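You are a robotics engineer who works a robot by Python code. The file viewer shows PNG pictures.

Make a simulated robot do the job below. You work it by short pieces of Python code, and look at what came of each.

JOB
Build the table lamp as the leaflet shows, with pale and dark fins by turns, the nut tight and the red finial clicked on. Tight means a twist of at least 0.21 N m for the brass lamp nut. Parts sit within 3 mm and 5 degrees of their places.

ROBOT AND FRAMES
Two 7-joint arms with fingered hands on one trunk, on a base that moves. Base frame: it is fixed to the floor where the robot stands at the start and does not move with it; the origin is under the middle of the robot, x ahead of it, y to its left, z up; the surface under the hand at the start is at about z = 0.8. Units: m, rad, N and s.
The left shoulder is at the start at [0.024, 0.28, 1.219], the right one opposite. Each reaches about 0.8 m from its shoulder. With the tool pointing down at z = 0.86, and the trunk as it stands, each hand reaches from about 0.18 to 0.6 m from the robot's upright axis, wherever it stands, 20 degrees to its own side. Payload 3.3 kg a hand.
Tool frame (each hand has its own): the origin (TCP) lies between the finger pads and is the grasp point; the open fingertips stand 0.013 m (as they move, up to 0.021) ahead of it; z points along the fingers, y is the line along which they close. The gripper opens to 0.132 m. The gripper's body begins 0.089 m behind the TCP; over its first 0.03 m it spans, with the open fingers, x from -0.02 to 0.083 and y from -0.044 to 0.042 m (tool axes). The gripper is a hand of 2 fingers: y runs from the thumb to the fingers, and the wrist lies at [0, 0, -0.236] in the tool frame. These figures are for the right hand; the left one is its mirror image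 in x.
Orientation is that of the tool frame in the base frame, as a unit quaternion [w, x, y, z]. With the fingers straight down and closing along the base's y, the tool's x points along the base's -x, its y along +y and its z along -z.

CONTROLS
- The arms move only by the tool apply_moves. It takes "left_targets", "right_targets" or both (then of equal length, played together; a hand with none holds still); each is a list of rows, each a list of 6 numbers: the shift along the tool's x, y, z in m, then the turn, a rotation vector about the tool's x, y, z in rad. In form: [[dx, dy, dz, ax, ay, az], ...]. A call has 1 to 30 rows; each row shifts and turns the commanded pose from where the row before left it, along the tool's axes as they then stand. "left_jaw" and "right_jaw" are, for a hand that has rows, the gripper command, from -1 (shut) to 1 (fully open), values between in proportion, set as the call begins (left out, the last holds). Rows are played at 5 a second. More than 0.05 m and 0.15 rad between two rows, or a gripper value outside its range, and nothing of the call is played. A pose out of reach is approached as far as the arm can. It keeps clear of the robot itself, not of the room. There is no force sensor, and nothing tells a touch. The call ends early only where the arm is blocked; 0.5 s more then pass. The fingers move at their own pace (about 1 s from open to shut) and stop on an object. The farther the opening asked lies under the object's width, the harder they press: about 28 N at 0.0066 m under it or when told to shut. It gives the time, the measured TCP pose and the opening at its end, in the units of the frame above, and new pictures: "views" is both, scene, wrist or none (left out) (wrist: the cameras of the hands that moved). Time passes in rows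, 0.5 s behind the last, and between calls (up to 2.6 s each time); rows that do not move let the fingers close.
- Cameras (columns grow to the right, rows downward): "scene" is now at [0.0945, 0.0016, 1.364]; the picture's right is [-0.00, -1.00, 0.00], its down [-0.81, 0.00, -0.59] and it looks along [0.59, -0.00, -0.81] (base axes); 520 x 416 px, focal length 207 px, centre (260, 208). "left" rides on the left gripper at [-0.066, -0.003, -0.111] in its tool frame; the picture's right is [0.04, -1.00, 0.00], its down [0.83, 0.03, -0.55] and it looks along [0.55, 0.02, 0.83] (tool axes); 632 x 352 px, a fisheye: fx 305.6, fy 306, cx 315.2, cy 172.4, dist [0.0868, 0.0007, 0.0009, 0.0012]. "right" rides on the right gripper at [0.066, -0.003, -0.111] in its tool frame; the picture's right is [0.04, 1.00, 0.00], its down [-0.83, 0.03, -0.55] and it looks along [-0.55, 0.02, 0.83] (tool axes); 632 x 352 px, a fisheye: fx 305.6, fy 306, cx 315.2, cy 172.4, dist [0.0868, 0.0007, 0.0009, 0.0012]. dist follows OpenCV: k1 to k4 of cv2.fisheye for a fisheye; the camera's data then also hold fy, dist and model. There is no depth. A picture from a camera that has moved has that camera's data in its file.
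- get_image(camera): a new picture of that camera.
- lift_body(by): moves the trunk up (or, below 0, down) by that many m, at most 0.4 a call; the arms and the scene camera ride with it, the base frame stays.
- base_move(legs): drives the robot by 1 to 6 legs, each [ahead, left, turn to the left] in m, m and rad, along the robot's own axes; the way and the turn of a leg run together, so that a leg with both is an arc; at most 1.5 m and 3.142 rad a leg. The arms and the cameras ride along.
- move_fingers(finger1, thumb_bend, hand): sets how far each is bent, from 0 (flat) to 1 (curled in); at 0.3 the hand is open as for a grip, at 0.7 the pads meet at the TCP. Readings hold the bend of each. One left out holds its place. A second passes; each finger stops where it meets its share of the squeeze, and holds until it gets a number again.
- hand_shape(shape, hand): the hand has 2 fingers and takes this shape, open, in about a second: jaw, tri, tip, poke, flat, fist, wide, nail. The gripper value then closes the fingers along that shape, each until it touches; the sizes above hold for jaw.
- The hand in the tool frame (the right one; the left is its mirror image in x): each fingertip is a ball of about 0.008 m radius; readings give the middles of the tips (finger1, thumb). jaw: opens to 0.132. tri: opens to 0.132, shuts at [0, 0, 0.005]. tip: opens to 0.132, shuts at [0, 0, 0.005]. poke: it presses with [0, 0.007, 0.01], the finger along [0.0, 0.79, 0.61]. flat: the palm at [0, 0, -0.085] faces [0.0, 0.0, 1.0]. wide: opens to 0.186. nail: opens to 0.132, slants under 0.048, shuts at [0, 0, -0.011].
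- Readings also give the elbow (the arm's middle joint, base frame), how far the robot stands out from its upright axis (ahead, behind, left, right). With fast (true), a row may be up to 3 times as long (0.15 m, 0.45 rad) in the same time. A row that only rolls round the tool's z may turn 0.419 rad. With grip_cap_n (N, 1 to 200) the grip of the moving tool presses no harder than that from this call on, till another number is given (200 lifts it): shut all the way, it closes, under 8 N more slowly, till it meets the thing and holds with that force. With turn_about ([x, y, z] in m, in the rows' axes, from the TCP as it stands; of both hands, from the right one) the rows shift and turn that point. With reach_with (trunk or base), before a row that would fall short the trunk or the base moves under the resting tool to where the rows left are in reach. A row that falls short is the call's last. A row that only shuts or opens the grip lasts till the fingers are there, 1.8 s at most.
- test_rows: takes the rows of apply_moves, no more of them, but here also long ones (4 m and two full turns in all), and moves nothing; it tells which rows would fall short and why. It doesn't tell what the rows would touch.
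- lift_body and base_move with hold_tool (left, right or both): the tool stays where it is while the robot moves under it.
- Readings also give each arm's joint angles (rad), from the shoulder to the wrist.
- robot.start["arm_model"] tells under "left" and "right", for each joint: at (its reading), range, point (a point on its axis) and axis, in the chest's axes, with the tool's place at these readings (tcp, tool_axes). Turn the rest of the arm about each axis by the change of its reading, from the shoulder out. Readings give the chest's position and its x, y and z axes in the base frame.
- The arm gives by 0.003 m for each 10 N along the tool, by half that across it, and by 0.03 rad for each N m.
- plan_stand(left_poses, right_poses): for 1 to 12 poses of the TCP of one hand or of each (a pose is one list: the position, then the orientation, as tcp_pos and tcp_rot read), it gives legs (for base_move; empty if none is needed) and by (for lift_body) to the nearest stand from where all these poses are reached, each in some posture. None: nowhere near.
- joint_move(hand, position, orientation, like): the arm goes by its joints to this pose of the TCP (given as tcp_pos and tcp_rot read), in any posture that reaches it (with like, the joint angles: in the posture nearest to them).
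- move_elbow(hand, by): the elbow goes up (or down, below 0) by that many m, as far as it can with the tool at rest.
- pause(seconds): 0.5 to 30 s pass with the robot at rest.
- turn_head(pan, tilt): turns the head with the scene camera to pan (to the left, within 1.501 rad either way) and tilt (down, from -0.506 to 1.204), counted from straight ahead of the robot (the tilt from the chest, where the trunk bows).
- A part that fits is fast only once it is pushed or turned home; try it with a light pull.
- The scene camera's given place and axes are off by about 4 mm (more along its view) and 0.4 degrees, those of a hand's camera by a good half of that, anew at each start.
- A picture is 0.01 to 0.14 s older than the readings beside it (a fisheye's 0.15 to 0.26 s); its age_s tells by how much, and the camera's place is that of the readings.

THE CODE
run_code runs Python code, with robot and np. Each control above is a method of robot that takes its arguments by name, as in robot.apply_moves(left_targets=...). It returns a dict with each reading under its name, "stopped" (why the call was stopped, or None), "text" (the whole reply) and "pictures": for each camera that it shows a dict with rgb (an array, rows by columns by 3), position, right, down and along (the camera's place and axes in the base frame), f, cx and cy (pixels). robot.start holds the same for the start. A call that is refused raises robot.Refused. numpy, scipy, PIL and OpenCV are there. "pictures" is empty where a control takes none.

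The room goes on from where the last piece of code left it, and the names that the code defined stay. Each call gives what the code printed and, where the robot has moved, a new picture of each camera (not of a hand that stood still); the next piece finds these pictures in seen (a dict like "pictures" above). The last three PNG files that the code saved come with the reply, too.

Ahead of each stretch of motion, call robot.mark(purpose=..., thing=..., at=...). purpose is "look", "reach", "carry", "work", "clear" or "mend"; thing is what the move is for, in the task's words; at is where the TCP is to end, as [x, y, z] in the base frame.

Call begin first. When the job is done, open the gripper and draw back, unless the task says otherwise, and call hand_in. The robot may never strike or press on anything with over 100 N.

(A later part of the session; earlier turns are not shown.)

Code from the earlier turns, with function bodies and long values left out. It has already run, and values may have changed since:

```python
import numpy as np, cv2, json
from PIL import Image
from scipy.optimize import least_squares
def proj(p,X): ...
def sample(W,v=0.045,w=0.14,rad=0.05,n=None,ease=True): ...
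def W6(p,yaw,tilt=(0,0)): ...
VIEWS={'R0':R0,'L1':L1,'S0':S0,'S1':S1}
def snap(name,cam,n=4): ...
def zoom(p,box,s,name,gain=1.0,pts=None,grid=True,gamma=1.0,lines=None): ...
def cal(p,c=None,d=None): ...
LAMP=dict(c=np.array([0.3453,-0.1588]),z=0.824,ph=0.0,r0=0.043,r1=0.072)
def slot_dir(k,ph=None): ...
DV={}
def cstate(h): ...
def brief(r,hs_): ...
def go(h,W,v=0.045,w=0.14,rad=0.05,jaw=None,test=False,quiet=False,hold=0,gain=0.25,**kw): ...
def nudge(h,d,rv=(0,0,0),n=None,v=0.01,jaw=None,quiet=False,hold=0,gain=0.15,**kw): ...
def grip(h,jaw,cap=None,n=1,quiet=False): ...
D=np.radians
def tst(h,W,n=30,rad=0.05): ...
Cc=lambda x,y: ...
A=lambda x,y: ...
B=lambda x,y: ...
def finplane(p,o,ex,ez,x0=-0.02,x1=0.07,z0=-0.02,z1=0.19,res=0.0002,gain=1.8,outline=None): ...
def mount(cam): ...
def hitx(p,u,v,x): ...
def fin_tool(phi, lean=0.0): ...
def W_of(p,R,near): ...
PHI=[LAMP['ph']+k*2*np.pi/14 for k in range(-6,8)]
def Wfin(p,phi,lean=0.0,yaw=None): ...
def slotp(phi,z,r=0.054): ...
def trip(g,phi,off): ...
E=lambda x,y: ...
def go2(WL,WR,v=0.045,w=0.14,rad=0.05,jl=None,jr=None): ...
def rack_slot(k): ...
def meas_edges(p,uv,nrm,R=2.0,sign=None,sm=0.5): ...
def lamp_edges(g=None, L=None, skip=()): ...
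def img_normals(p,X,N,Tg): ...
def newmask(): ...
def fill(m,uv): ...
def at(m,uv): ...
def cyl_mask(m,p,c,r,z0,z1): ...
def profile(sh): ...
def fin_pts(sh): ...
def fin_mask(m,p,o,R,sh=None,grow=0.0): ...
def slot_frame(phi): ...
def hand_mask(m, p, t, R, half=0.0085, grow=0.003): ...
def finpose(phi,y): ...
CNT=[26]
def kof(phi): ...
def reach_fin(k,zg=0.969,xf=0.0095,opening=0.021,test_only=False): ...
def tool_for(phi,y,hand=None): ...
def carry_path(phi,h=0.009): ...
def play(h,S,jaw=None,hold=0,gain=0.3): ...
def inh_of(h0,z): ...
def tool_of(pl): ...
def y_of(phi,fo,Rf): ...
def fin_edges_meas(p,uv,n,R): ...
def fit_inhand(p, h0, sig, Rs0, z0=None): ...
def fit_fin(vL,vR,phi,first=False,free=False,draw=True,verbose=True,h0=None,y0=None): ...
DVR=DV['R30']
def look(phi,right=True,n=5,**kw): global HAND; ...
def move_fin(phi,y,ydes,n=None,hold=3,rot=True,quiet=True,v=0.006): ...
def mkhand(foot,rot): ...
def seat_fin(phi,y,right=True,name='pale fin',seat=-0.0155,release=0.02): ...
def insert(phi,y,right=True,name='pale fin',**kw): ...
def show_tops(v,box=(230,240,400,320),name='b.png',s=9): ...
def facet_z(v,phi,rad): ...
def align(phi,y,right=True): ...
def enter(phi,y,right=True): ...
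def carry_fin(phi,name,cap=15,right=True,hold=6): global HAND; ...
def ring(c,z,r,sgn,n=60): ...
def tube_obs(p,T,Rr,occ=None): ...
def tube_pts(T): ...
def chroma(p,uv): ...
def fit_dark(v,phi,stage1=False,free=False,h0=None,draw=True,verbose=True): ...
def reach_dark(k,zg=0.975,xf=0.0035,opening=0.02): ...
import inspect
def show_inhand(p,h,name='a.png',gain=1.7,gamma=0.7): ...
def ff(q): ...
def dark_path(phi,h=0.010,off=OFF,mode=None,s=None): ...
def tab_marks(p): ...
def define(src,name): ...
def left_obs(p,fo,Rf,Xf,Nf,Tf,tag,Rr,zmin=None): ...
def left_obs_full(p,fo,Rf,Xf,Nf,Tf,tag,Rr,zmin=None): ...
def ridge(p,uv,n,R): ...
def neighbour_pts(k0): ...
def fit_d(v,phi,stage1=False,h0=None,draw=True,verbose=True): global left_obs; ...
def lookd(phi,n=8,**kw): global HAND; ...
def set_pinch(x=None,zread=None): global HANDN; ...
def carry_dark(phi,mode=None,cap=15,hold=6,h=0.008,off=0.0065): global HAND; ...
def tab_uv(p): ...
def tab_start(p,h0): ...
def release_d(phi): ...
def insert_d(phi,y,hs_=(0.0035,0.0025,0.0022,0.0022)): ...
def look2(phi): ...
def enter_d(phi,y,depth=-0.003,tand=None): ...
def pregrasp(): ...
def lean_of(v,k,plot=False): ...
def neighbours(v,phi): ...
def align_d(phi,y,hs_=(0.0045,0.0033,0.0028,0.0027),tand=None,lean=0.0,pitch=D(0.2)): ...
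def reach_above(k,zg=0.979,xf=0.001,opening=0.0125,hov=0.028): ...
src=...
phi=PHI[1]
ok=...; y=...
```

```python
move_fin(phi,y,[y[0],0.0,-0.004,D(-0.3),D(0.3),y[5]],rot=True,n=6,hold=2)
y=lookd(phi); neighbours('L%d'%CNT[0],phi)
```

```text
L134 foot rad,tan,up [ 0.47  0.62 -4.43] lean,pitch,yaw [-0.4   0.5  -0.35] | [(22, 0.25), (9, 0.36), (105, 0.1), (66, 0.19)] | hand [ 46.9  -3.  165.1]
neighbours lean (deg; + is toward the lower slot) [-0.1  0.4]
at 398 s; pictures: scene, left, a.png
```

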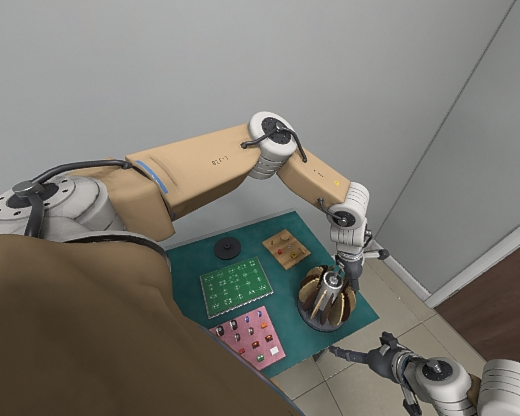

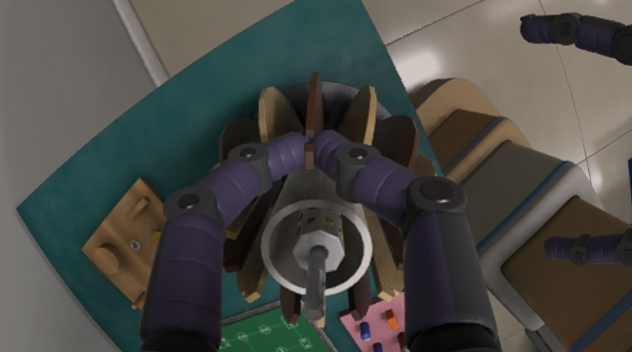

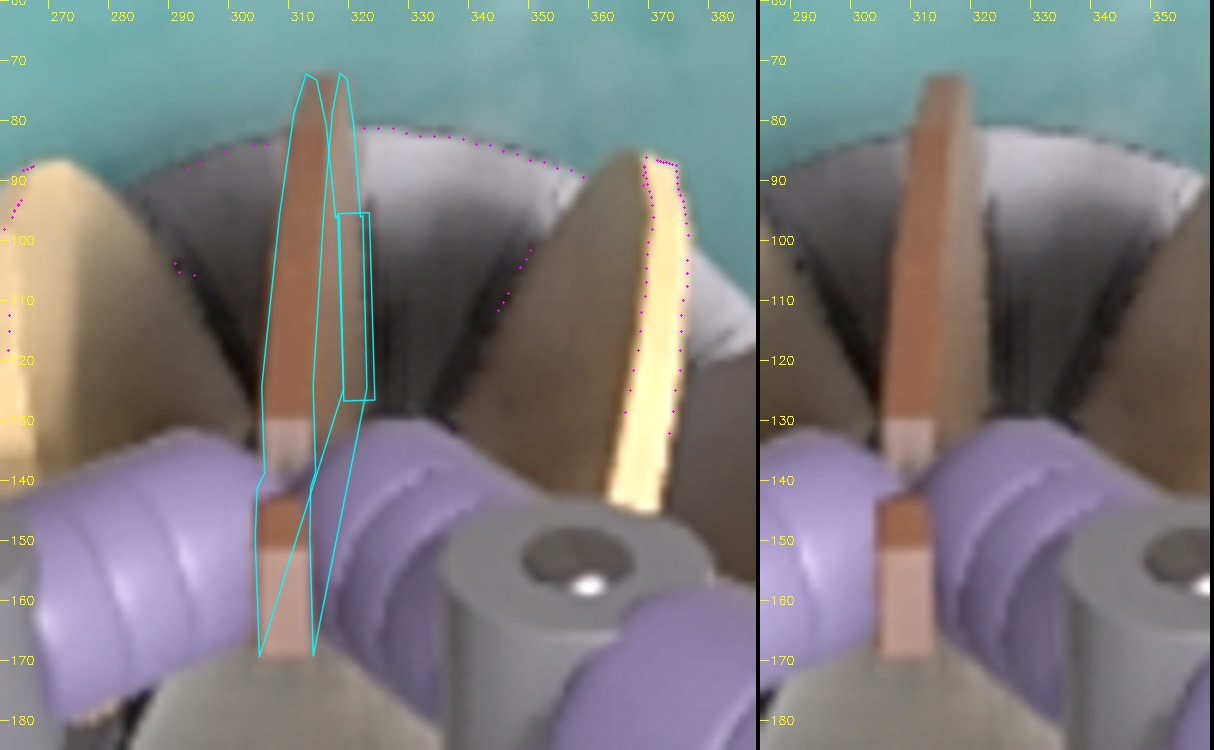

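```python
release_d(phi); v='L%d'%CNT[0]; meas_edges(VIEWS[v],np.array([[10.,10]]),np.array([[1.,0]])); DV[v]=DV['L%d'%(CNT[0]-1)]; neighbours(v,phi)
ims=[cv2.resize(np.clip(VIEWS[k]['rgb']*1.3,0,255).astype(np.uint8),(474,264)) for k in ('R0','L1','S0','S1','L2','L3')]
Image.fromarray(np.vstack([np.hstack(ims[:3]),np.hstack(ims[3:])])).save('c.png')
import os; print([f for f in os.listdir('.') if f.endswith('.png')][:60])
```

```text
left t 399.8 state [ 0.3199 -0.201   0.9916 -5.2291 -0.2839  0.1367] err [ 0.2 -0.2  0.6  3.9  1.4 -2.8] w 0.0083 q [1.559, 0.216, -2.133, 1.395, -0.733, -0.072, -2.719] stop None
neighbours lean (deg; + is toward the lower slot) [ 0.3 -1. ]
['a.png', 'c.png', 'b.png']
at 400 s; pictures: scene, left, b.png, a.png, c.png
```

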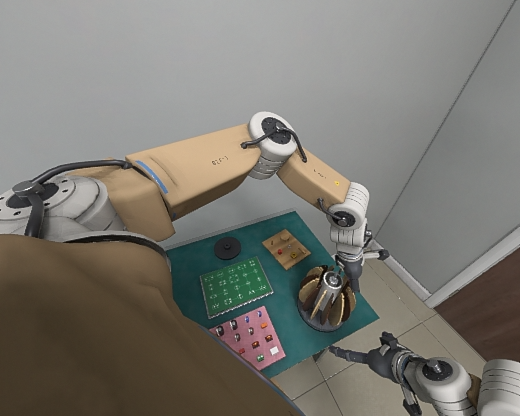

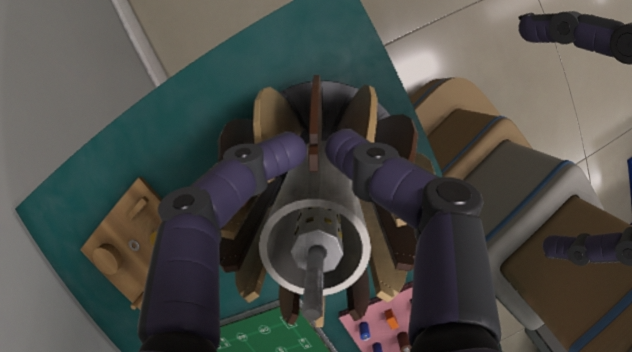

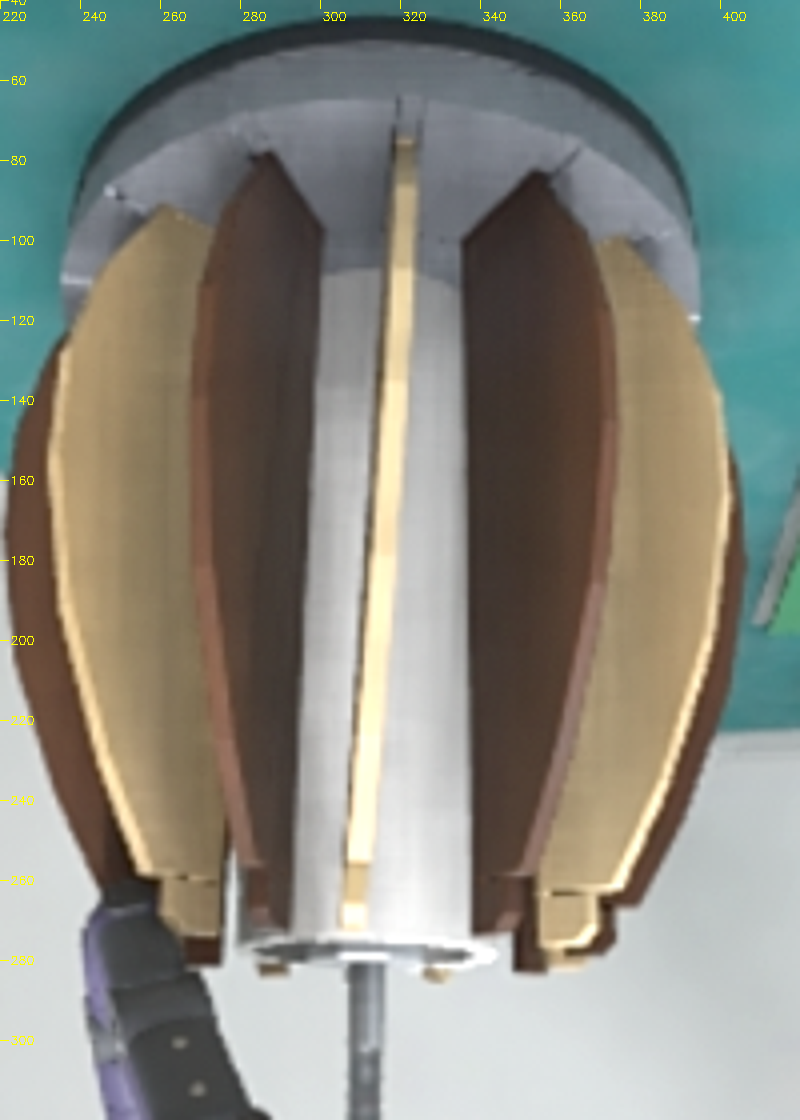

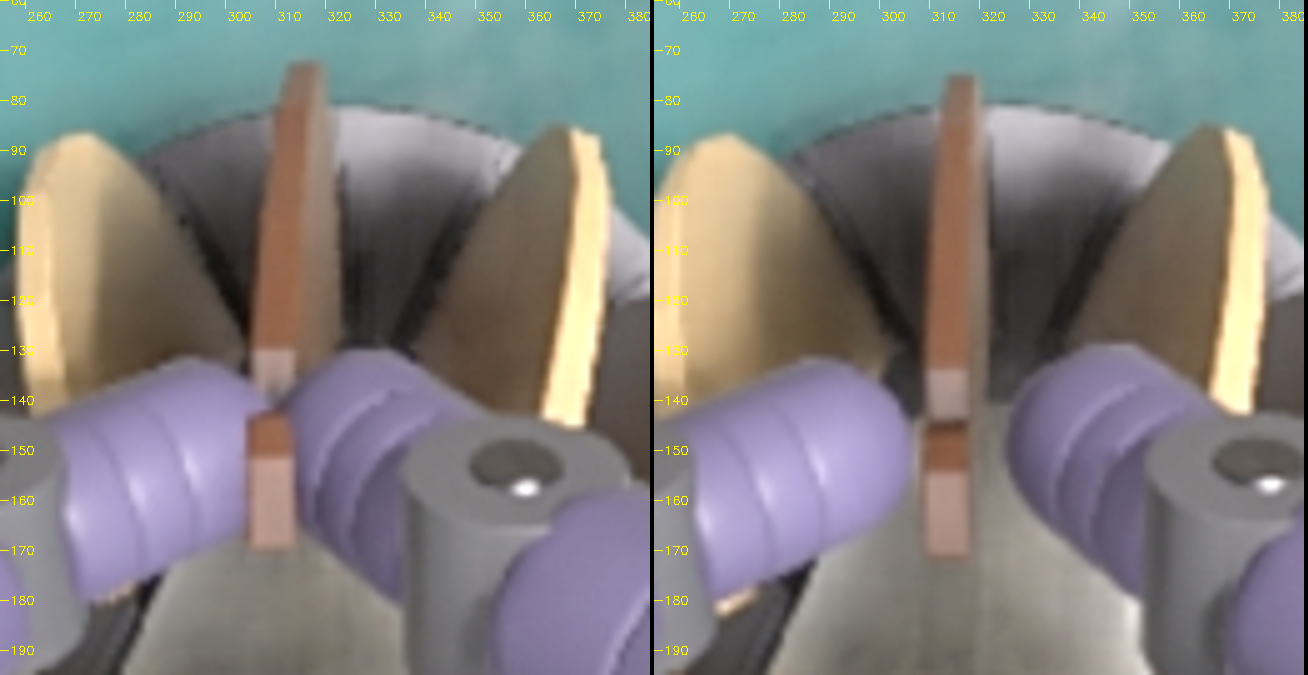

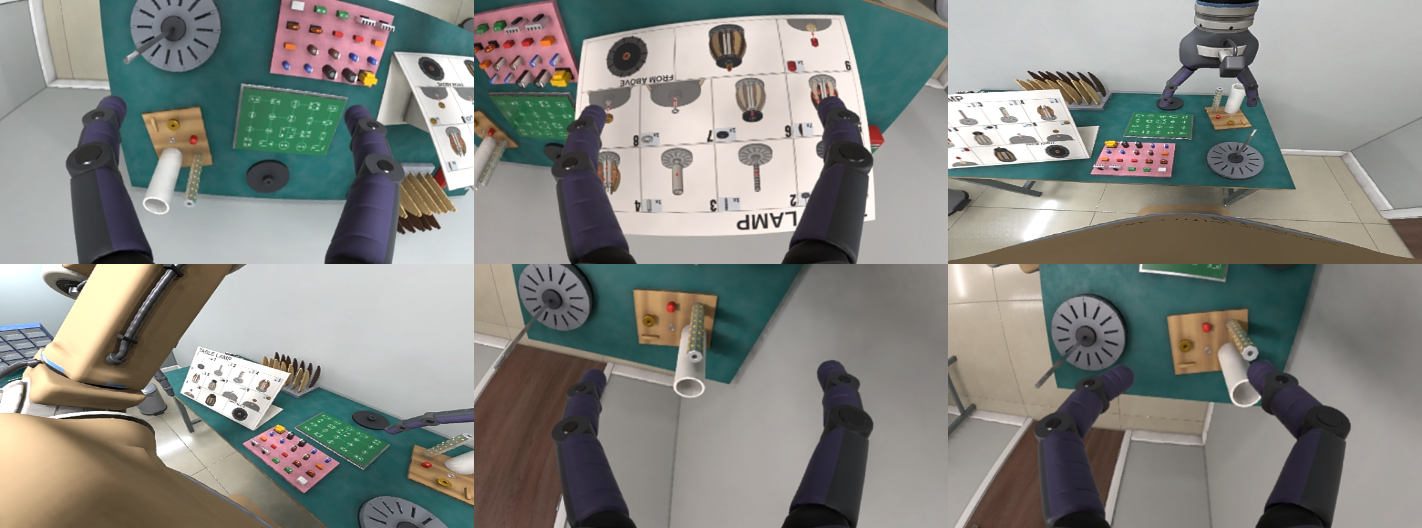

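```python
im=VIEWS['L1']['rgb']
a=Image.fromarray(im).crop((130,10,520,200)).rotate(180).resize((1560,760),Image.BICUBIC); a.save('a.png')
zoom(VIEWS['L123'] if False else VIEWS['Lx'],(520,80,620,205),7,'b.png',2.2,gamma=0.7)
zoom(VIEWS['R93'],(410,185,490,235),12,'c.png',1.8,gamma=0.7)
```

```text
at 400 s; pictures: a.png, b.png, c.png
```

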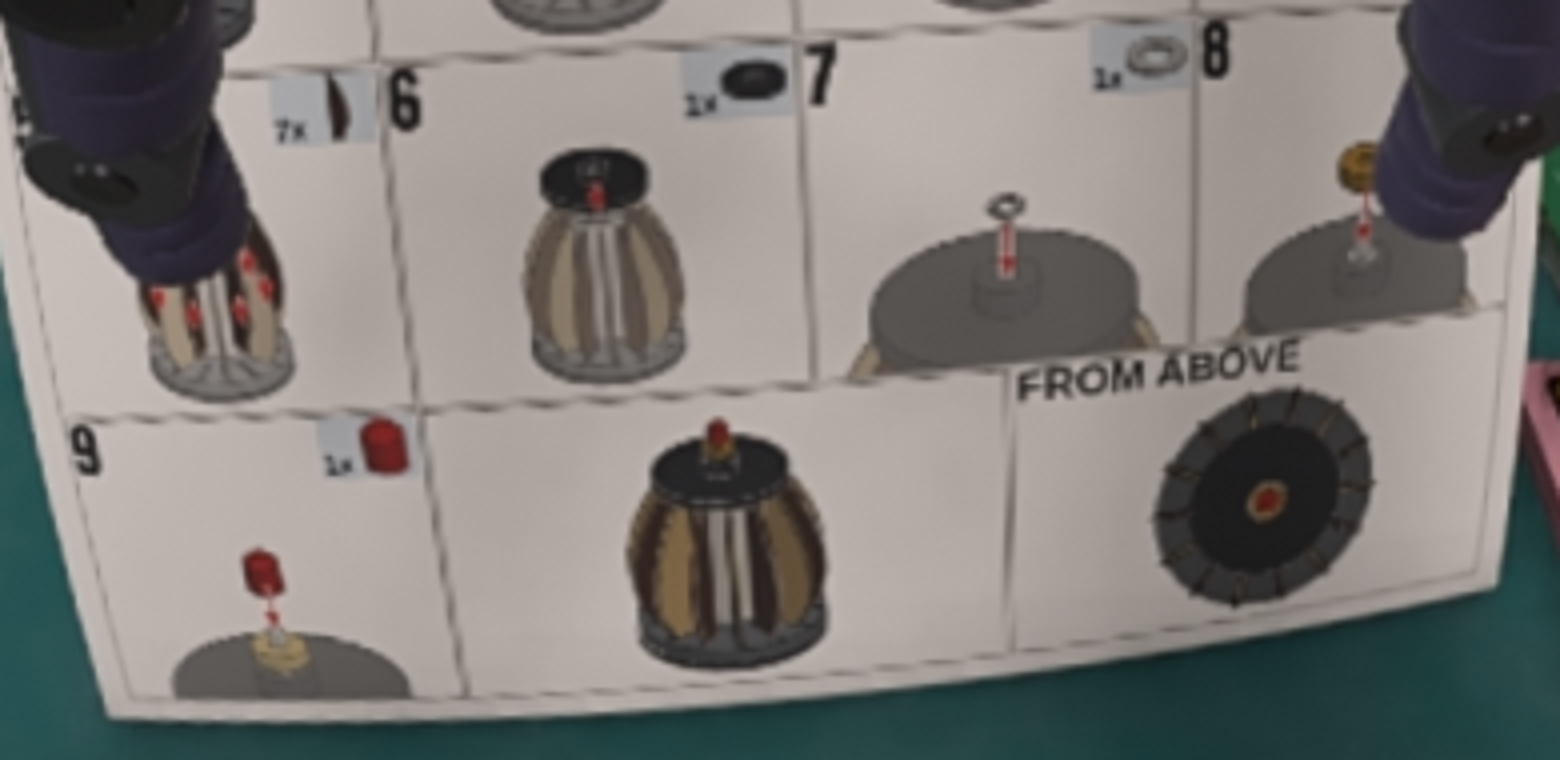

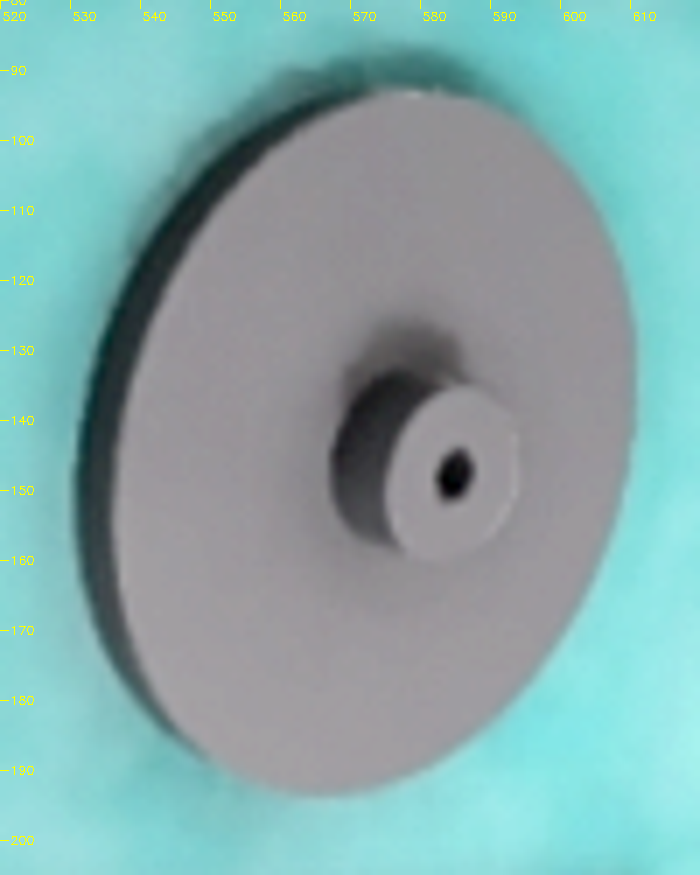

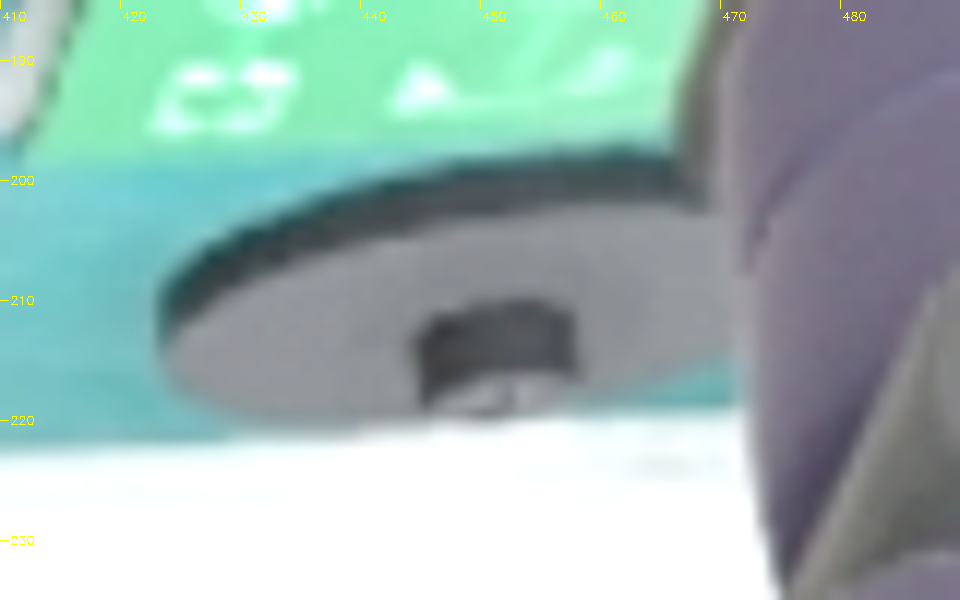

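```python
ph6=PHI[12]; er=slot_dir(0,ph6); et=np.array([-er[1],er[0],0]); C3=np.r_[LAMP['c'],0]
tgt=C3+er*0.0485+et*0.0055; tgt[2]=1.018
s=cstate('left'); up=s.copy(); up[2]=1.06
W=[up,W6([tgt[0],tgt[1],1.06],ph6-2*np.pi,(0,0)),W6(tgt,ph6-2*np.pi,(0,0))]; print(np.round(W,3))
robot.mark(purpose="reach", thing="leaning pale fin", at=[float(tgt[0]),float(tgt[1]),0.997])
if go('left',W+[W6(tgt-[0,0,0.024],ph6-2*np.pi,(0,0))],rad=[0.02,0.02,0.001],test=True):
    S=sample([s]+W,rad=[0.02,0.02]); S0=np.array([s+[0,0,z,0,0,0] for z in (0.006,0.018,0.034)]); S=S[S[:,2].argmax()*0:]; S=np.vstack([q for i,q in enumerate(S) if i>2 or q[2]>s[2]+0.04])
    ok=play('left',S0,gain=0) and play('left',S,jaw=-1,hold=3)
    CNT[0]+=1; p=snap('L%d'%CNT[0],'left',8); pr=snap('R%d'%CNT[0],'right',5)
    zoom(p,(170,40,470,340),3.5,'a.png',1.7,gamma=0.7); zoom(pr,(220,200,420,352),5,'b.png',1.3,gamma=0.8)
```

```text
[[ 0.32  -0.201  1.06  -5.227 -0.288  0.135]
 [ 0.297 -0.149  1.06  -3.435  0.     0.   ]
 [ 0.297 -0.149  1.018 -3.435  0.     0.   ]]
17 rows every row is in reach
left t 401.0 state [ 0.3192 -0.2011  1.0252 -5.2281 -0.286   0.1356] err [-0.5 -0.3  0.2  2.   0.7 -1.5] w 0.0083 q [1.637, 0.239, -2.1, 1.466, -0.791, -0.049, -2.679] stop None
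left t 404.9 state [ 0.2961 -0.151   1.0183 -3.4347  0.0003  0.002 ] err [-1.  -2.   0.3  0.3  2.   0.1] w 0.0 q [1.532, 0.026, -1.929, 1.208, -1.216, 0.086, -0.929] stop None
at 405 s; pictures: scene, left, a.png, b.png
```

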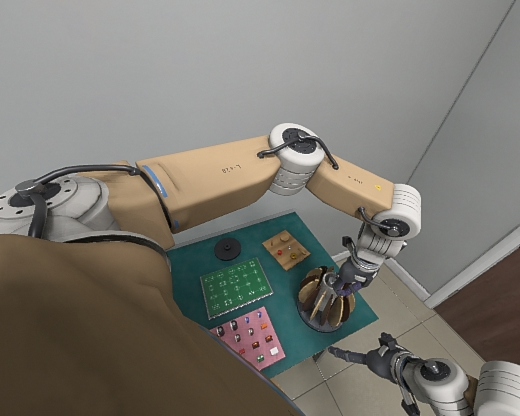

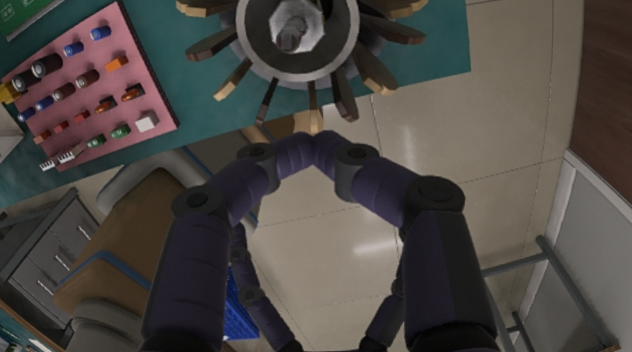

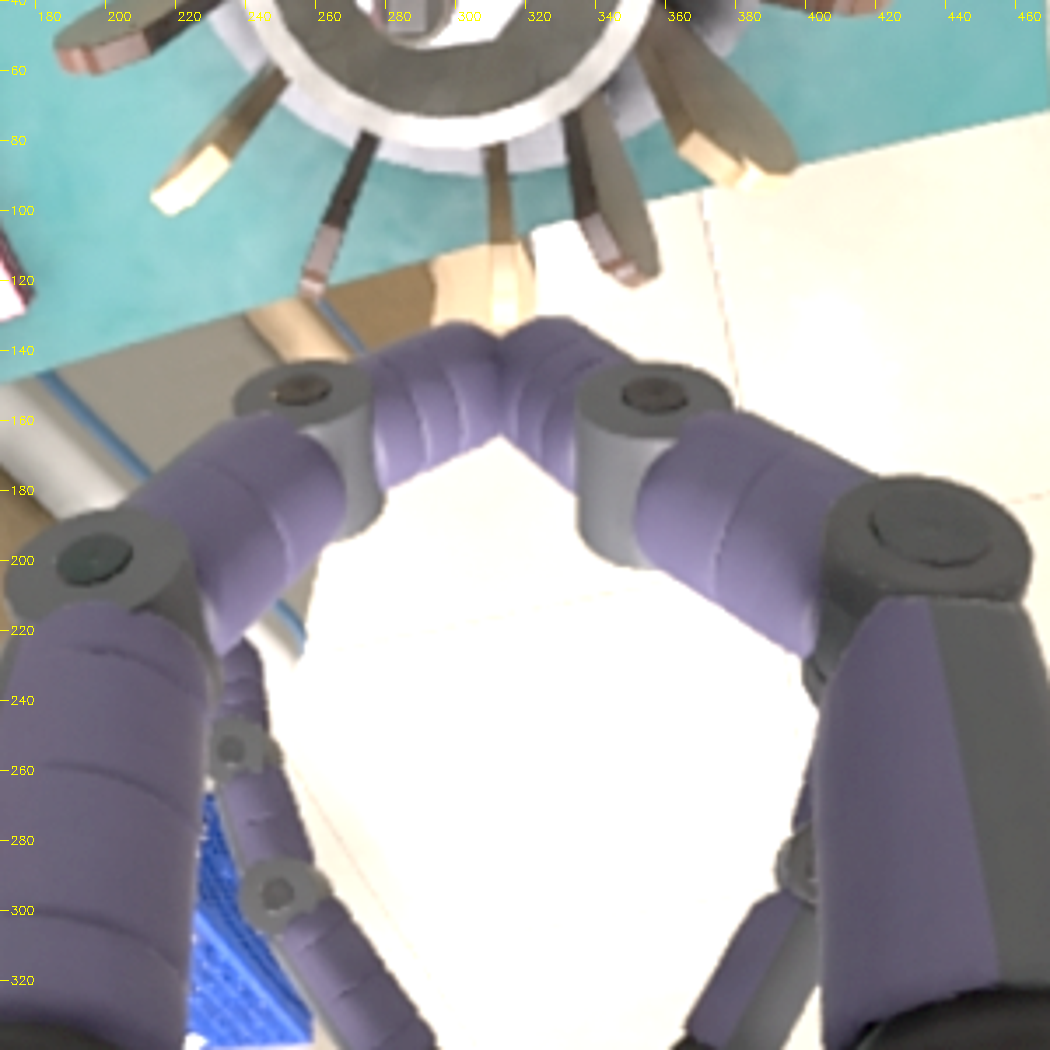

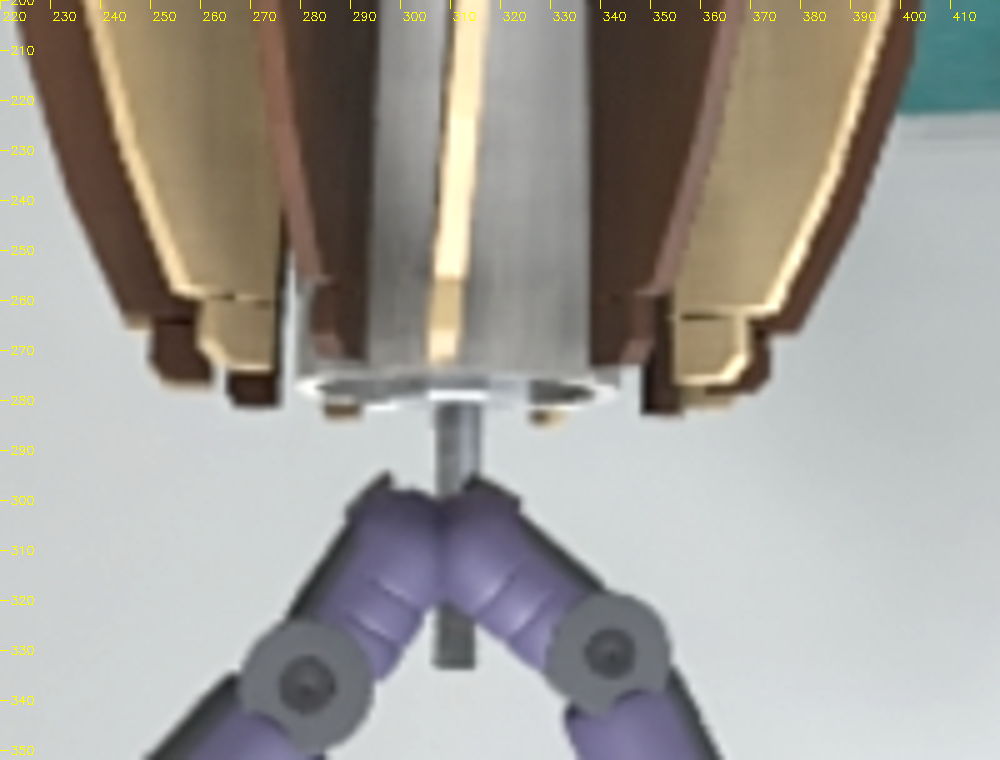

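```python
def tabs_overlay(p,box,s,name,gain=1.7,gamma=0.7,ks=range(14)):
    L=[]
    for k in ks:
        o,Rf=finpose(LAMP['ph']+k*2*np.pi/14,np.array([0.0005,0,-0.0144,0,D(-0.7),0])); Q=np.array([[0,.002,.1748],[.0085,.002,.1748],[.0085,-.002,.1748],[0,-.002,.1748],[0,.002,.1748]]); L.append(proj(p,o+Q@Rf.T))
    L+=[proj(p,np.c_[LAMP['c'][0]+r*np.cos(np.linspace(0,6.3,60)),LAMP['c'][1]+r*np.sin(np.linspace(0,6.3,60)),np.full(60,0.9835)]) for r in (0.0245,0.0285)]
    return zoom(p,box,s,name,gain,gamma=gamma,lines=L)
vL='L%d'%CNT[0]; P_=VIEWS[vL]; x=np.zeros(6); T=np.r_[LAMP['c'],0.9835,0.0245,0.0285]
for Rr in (6,3,1.5):
    M=tube_obs(cal(P_,None,x),T,Rr); x=least_squares(lambda x:np.r_[x[:3]/0.001,x[3:]/0.003,np.sum((proj(cal(P_,None,x),tube_pts(T)[M[0]])-M[1])*M[2],1)],x,x_scale=1e-3,loss='soft_l1').x
print(np.round(x*1e3,1)); DV[vL]=x
tabs_overlay(cal(P_,None,x),(165,0,435,140),5.5,'a.png')
tabs_overlay(cal(VIEWS['R%d'%CNT[0]],None,DVR),(235,250,385,295),10,'b.png',1.3,0.8);
```

```text
[-0.3  1.2  1.4 -1.7 -0.3 -0.2]
at 405 s; pictures: a.png, b.png
```

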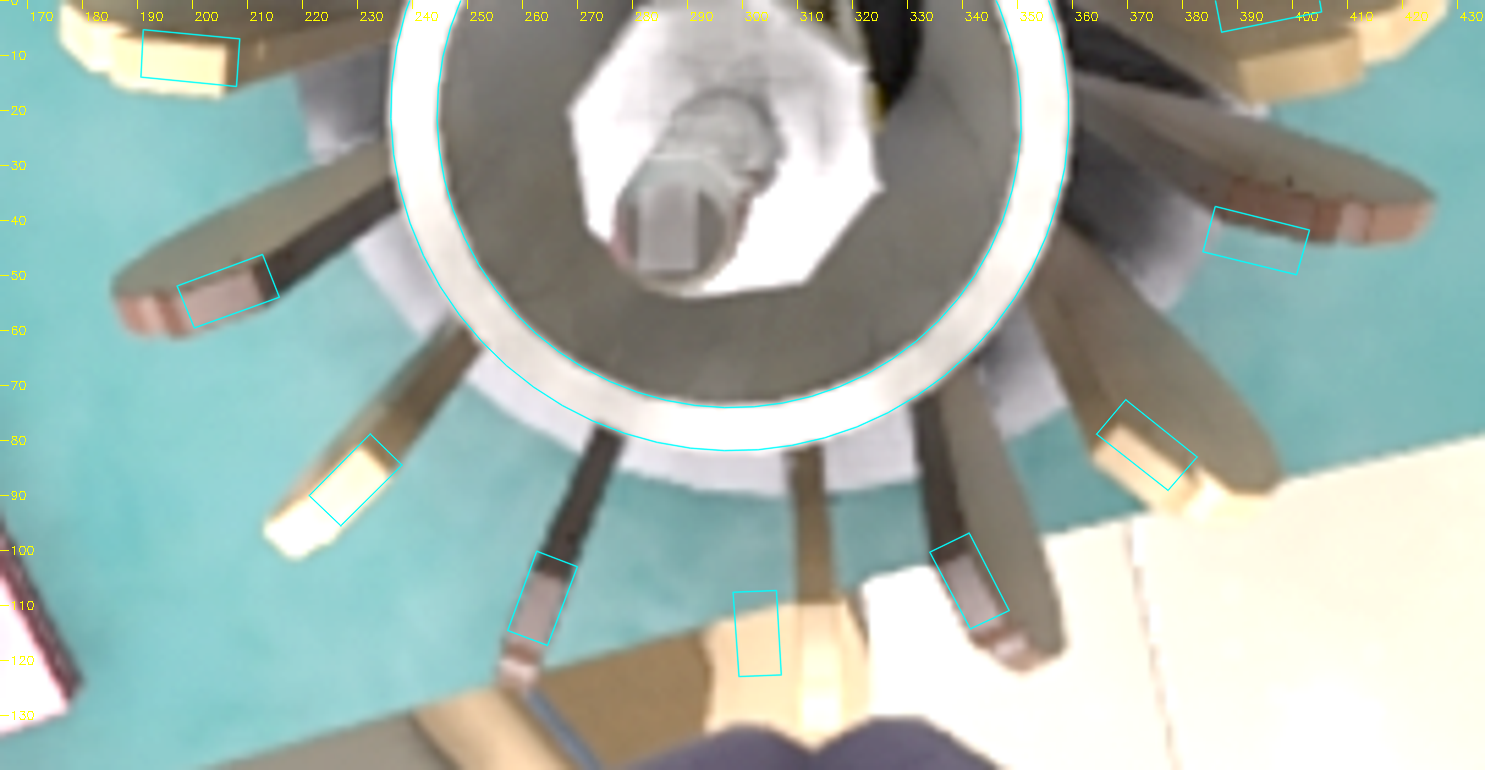

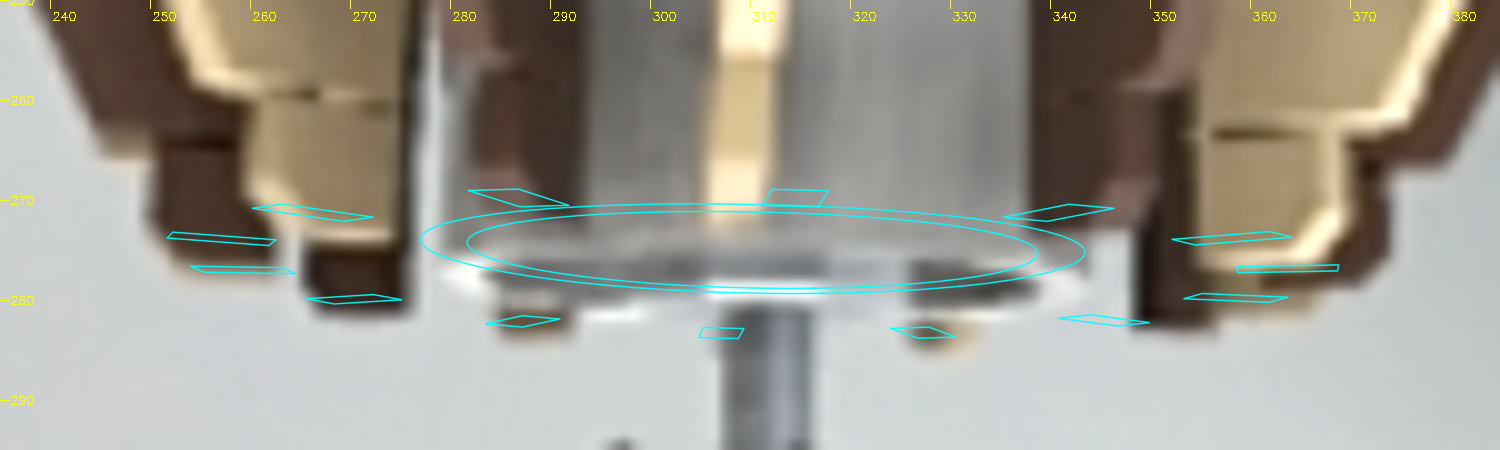

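```python
robot.mark(purpose="work", thing="leaning pale fin", at=[float(x) for x in np.r_[(C3+er*0.0485)[:2],0.999]])
nudge('left',np.array([0,0,-0.013])-et*0.0012,n=2,gain=0,quiet=True) if False else None
s=cstate('left'); d=np.r_[-et*0.0012,0,0,0]
play('left',np.array([s+d+[0,0,-z,0,0,0] for z in (0.008,0.014,0.0175,0.019)]),hold=1,gain=0)
pr=snap('Ra','right',5); pl=snap('La','left',5)
zoom(pr,(270,245,350,305),12,'b.png',1.3,gamma=0.8); zoom(pl,(240,40,390,190),6,'a.png',1.5,gamma=0.8)
```

```text
left t 406.2 state [ 0.2974 -0.1495  1.0003 -3.4347  0.0003  0.002 ] err [ 0.2 -1.1  1.2  0.2  1.4  0.1] w 0.0 q [1.494, 0.017, -1.951, 1.171, -1.185, 0.07, -0.949] stop None
at 406 s; pictures: scene, left, b.png, a.png
```

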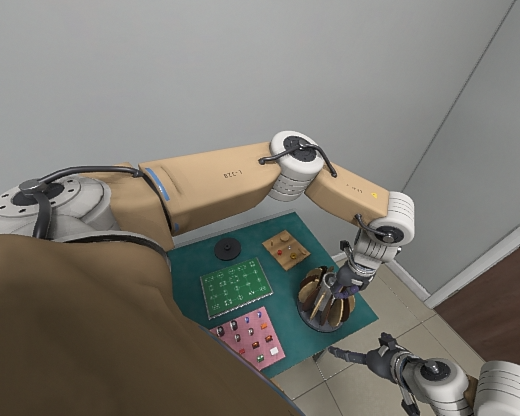

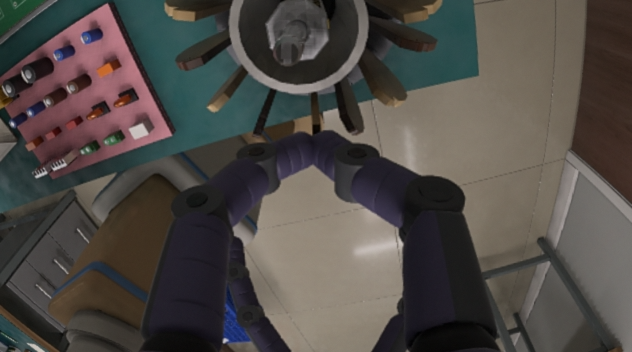

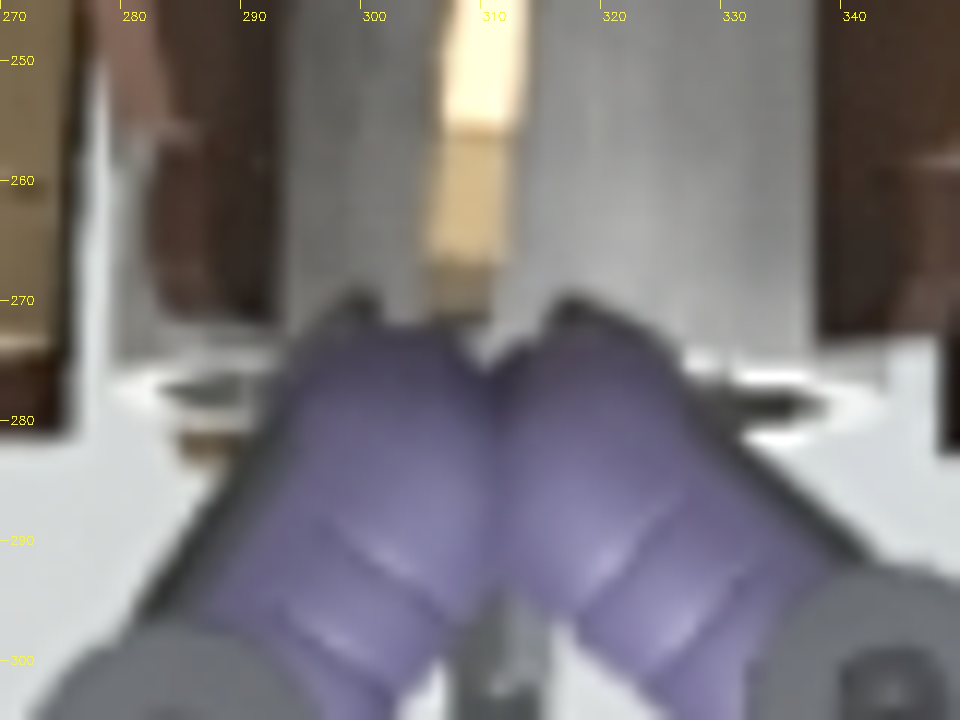

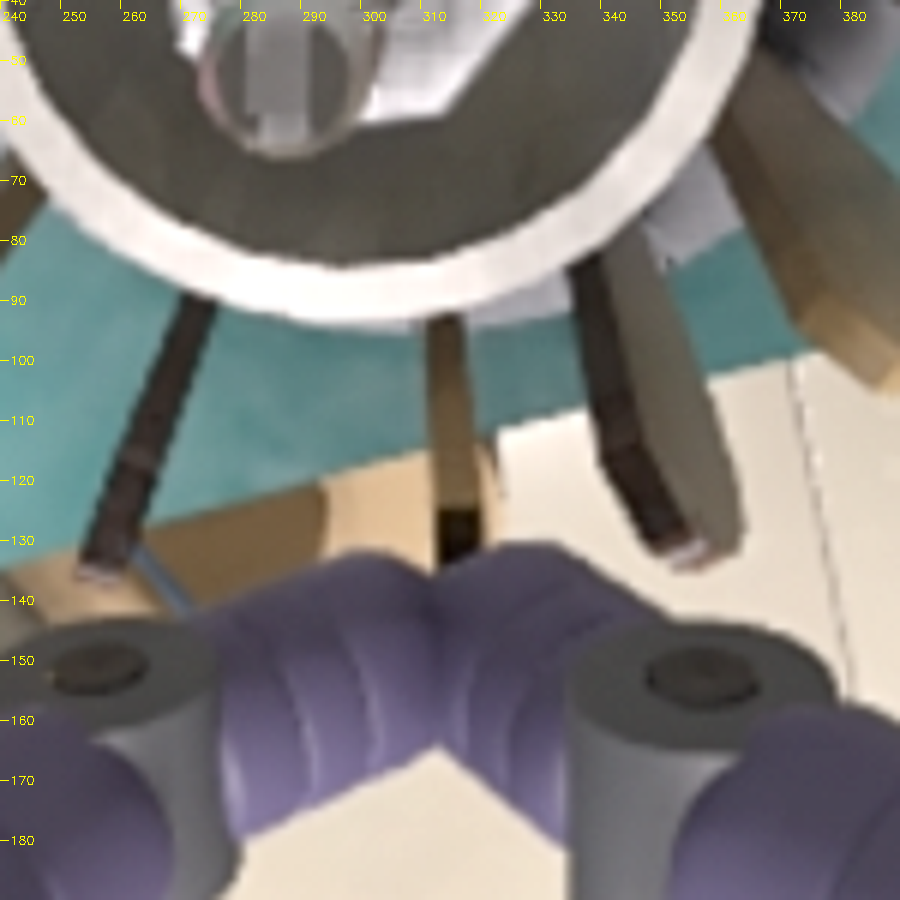

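```python
s=cstate('left'); S=[s+[0,0,-0.0009,0,0,0]]+[s+np.r_[-et[:2]*0.0053*f,-0.0009,0,0,0] for f in (0.15,0.38,0.62,0.85,1.0)]
play('left',np.array(S),hold=1,gain=0)
pr=snap('Ra','right',5); pl=snap('La','left',5)
zoom(pr,(270,245,350,305),12,'b.png',1.3,gamma=0.8); zoom(pl,(240,40,390,190),6,'a.png',1.5,gamma=0.8)
```

```text
left t 407.7 state [ 0.2982 -0.145   0.9991 -3.4347  0.0003  0.002 ] err [-0.5 -1.6  0.9  0.2  1.4  0.1] w 0.0 q [1.492, 0.038, -1.944, 1.215, -1.187, 0.051, -0.932] stop None
at 408 s; pictures: scene, left, b.png, a.png
```

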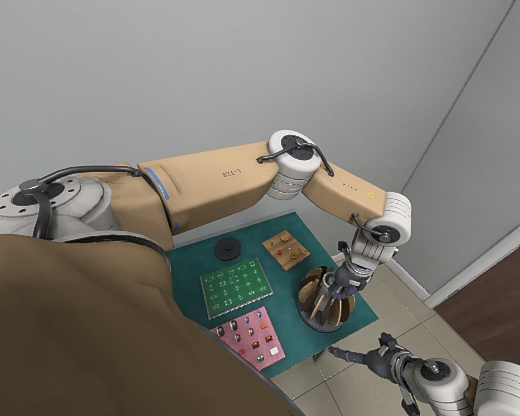

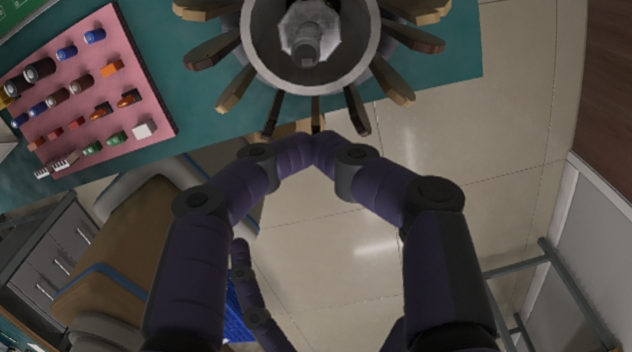

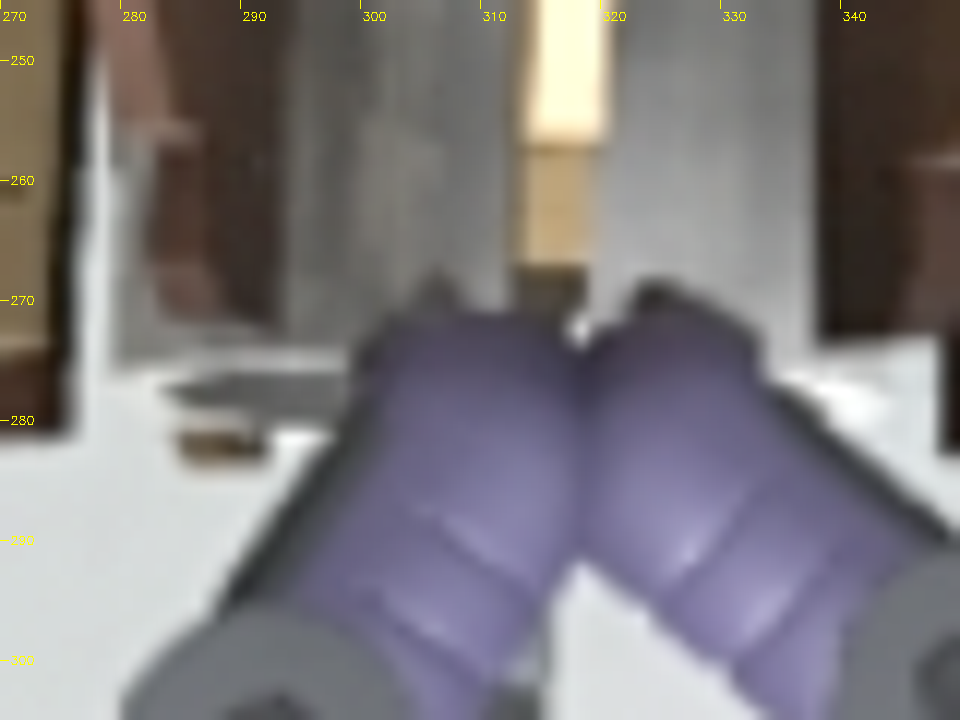

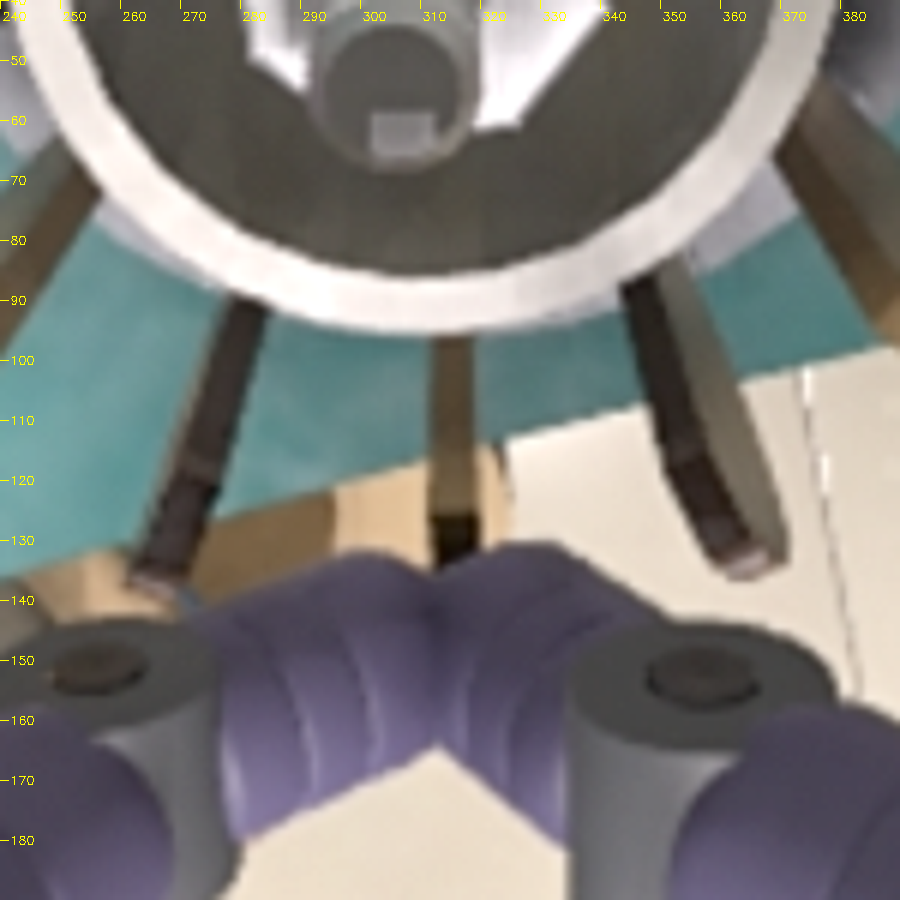

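```python
def over(a,z,r=0.0485,yaw=None): return W6(np.r_[(C3+slot_dir(0,a)*r)[:2],z],a-2*np.pi if yaw is None else yaw,(0,0))
def top_view(box=(165,0,465,160),s=5):
    CNT[0]+=1; vL='L%d'%CNT[0]; P_=snap(vL,'left',8); x=np.zeros(6); T=np.r_[LAMP['c'],0.9835,0.0245,0.0285]
    for Rr in (6,3,1.5):
        M=tube_obs(cal(P_,None,x),T,Rr); x=least_squares(lambda x:np.r_[x[:3]/0.001,x[3:]/0.003,np.sum((proj(cal(P_,None,x),tube_pts(T)[M[0]])-M[1])*M[2],1)],x,x_scale=1e-3,loss='soft_l1').x
    DV[vL]=x; p=cal(P_,None,x); tabs_overlay(p,box,s,'a.png'); t=tool_of(p)[0]-C3; print(vL,np.round(x*1e3,1),'TCP by picture: r',round(np.hypot(*t[:2]),4),'azimuth',round(np.degrees(np.arctan2(t[1],t[0]))%360,1),'z',round(t[2],4)); return p
a9=D(240.3)+0.002/0.0485
robot.mark(purpose="reach", thing="leaning dark fin", at=[float(x) for x in over(a9,0.998)[:3]])
s=cstate('left'); W=[s+[0,0,0.02,0,0,0],over(D(190),1.02),over(D(216),1.02),over(a9,1.018)]
if go('left',W+[over(a9,0.997)],rad=0.008,test=True):
    S=np.vstack([[s+[0,0,z,0,0,0] for z in (0.002,0.006,0.013)],sample([s+[0,0,0.013,0,0,0]]+W,rad=0.006)])
    play('left',S,hold=3); p=top_view()
```

```text
12 rows every row is in reach
left t 412.1 state [ 0.3236 -0.2022  1.0188 -2.0477  0.0017  0.001 ] err [ 0.7 -1.4  0.8  1.7  1.   0.2] w 0.0 q [1.491, -0.113, -1.95, 0.693, -1.262, 0.225, 0.113] stop None
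L137 [-1.   0.7  0.6 -1.  -0.9 -0.4] TCP by picture: r 0.0494 azimuth 241.1 z 1.0181
at 412 s; pictures: scene, left, a.png
```

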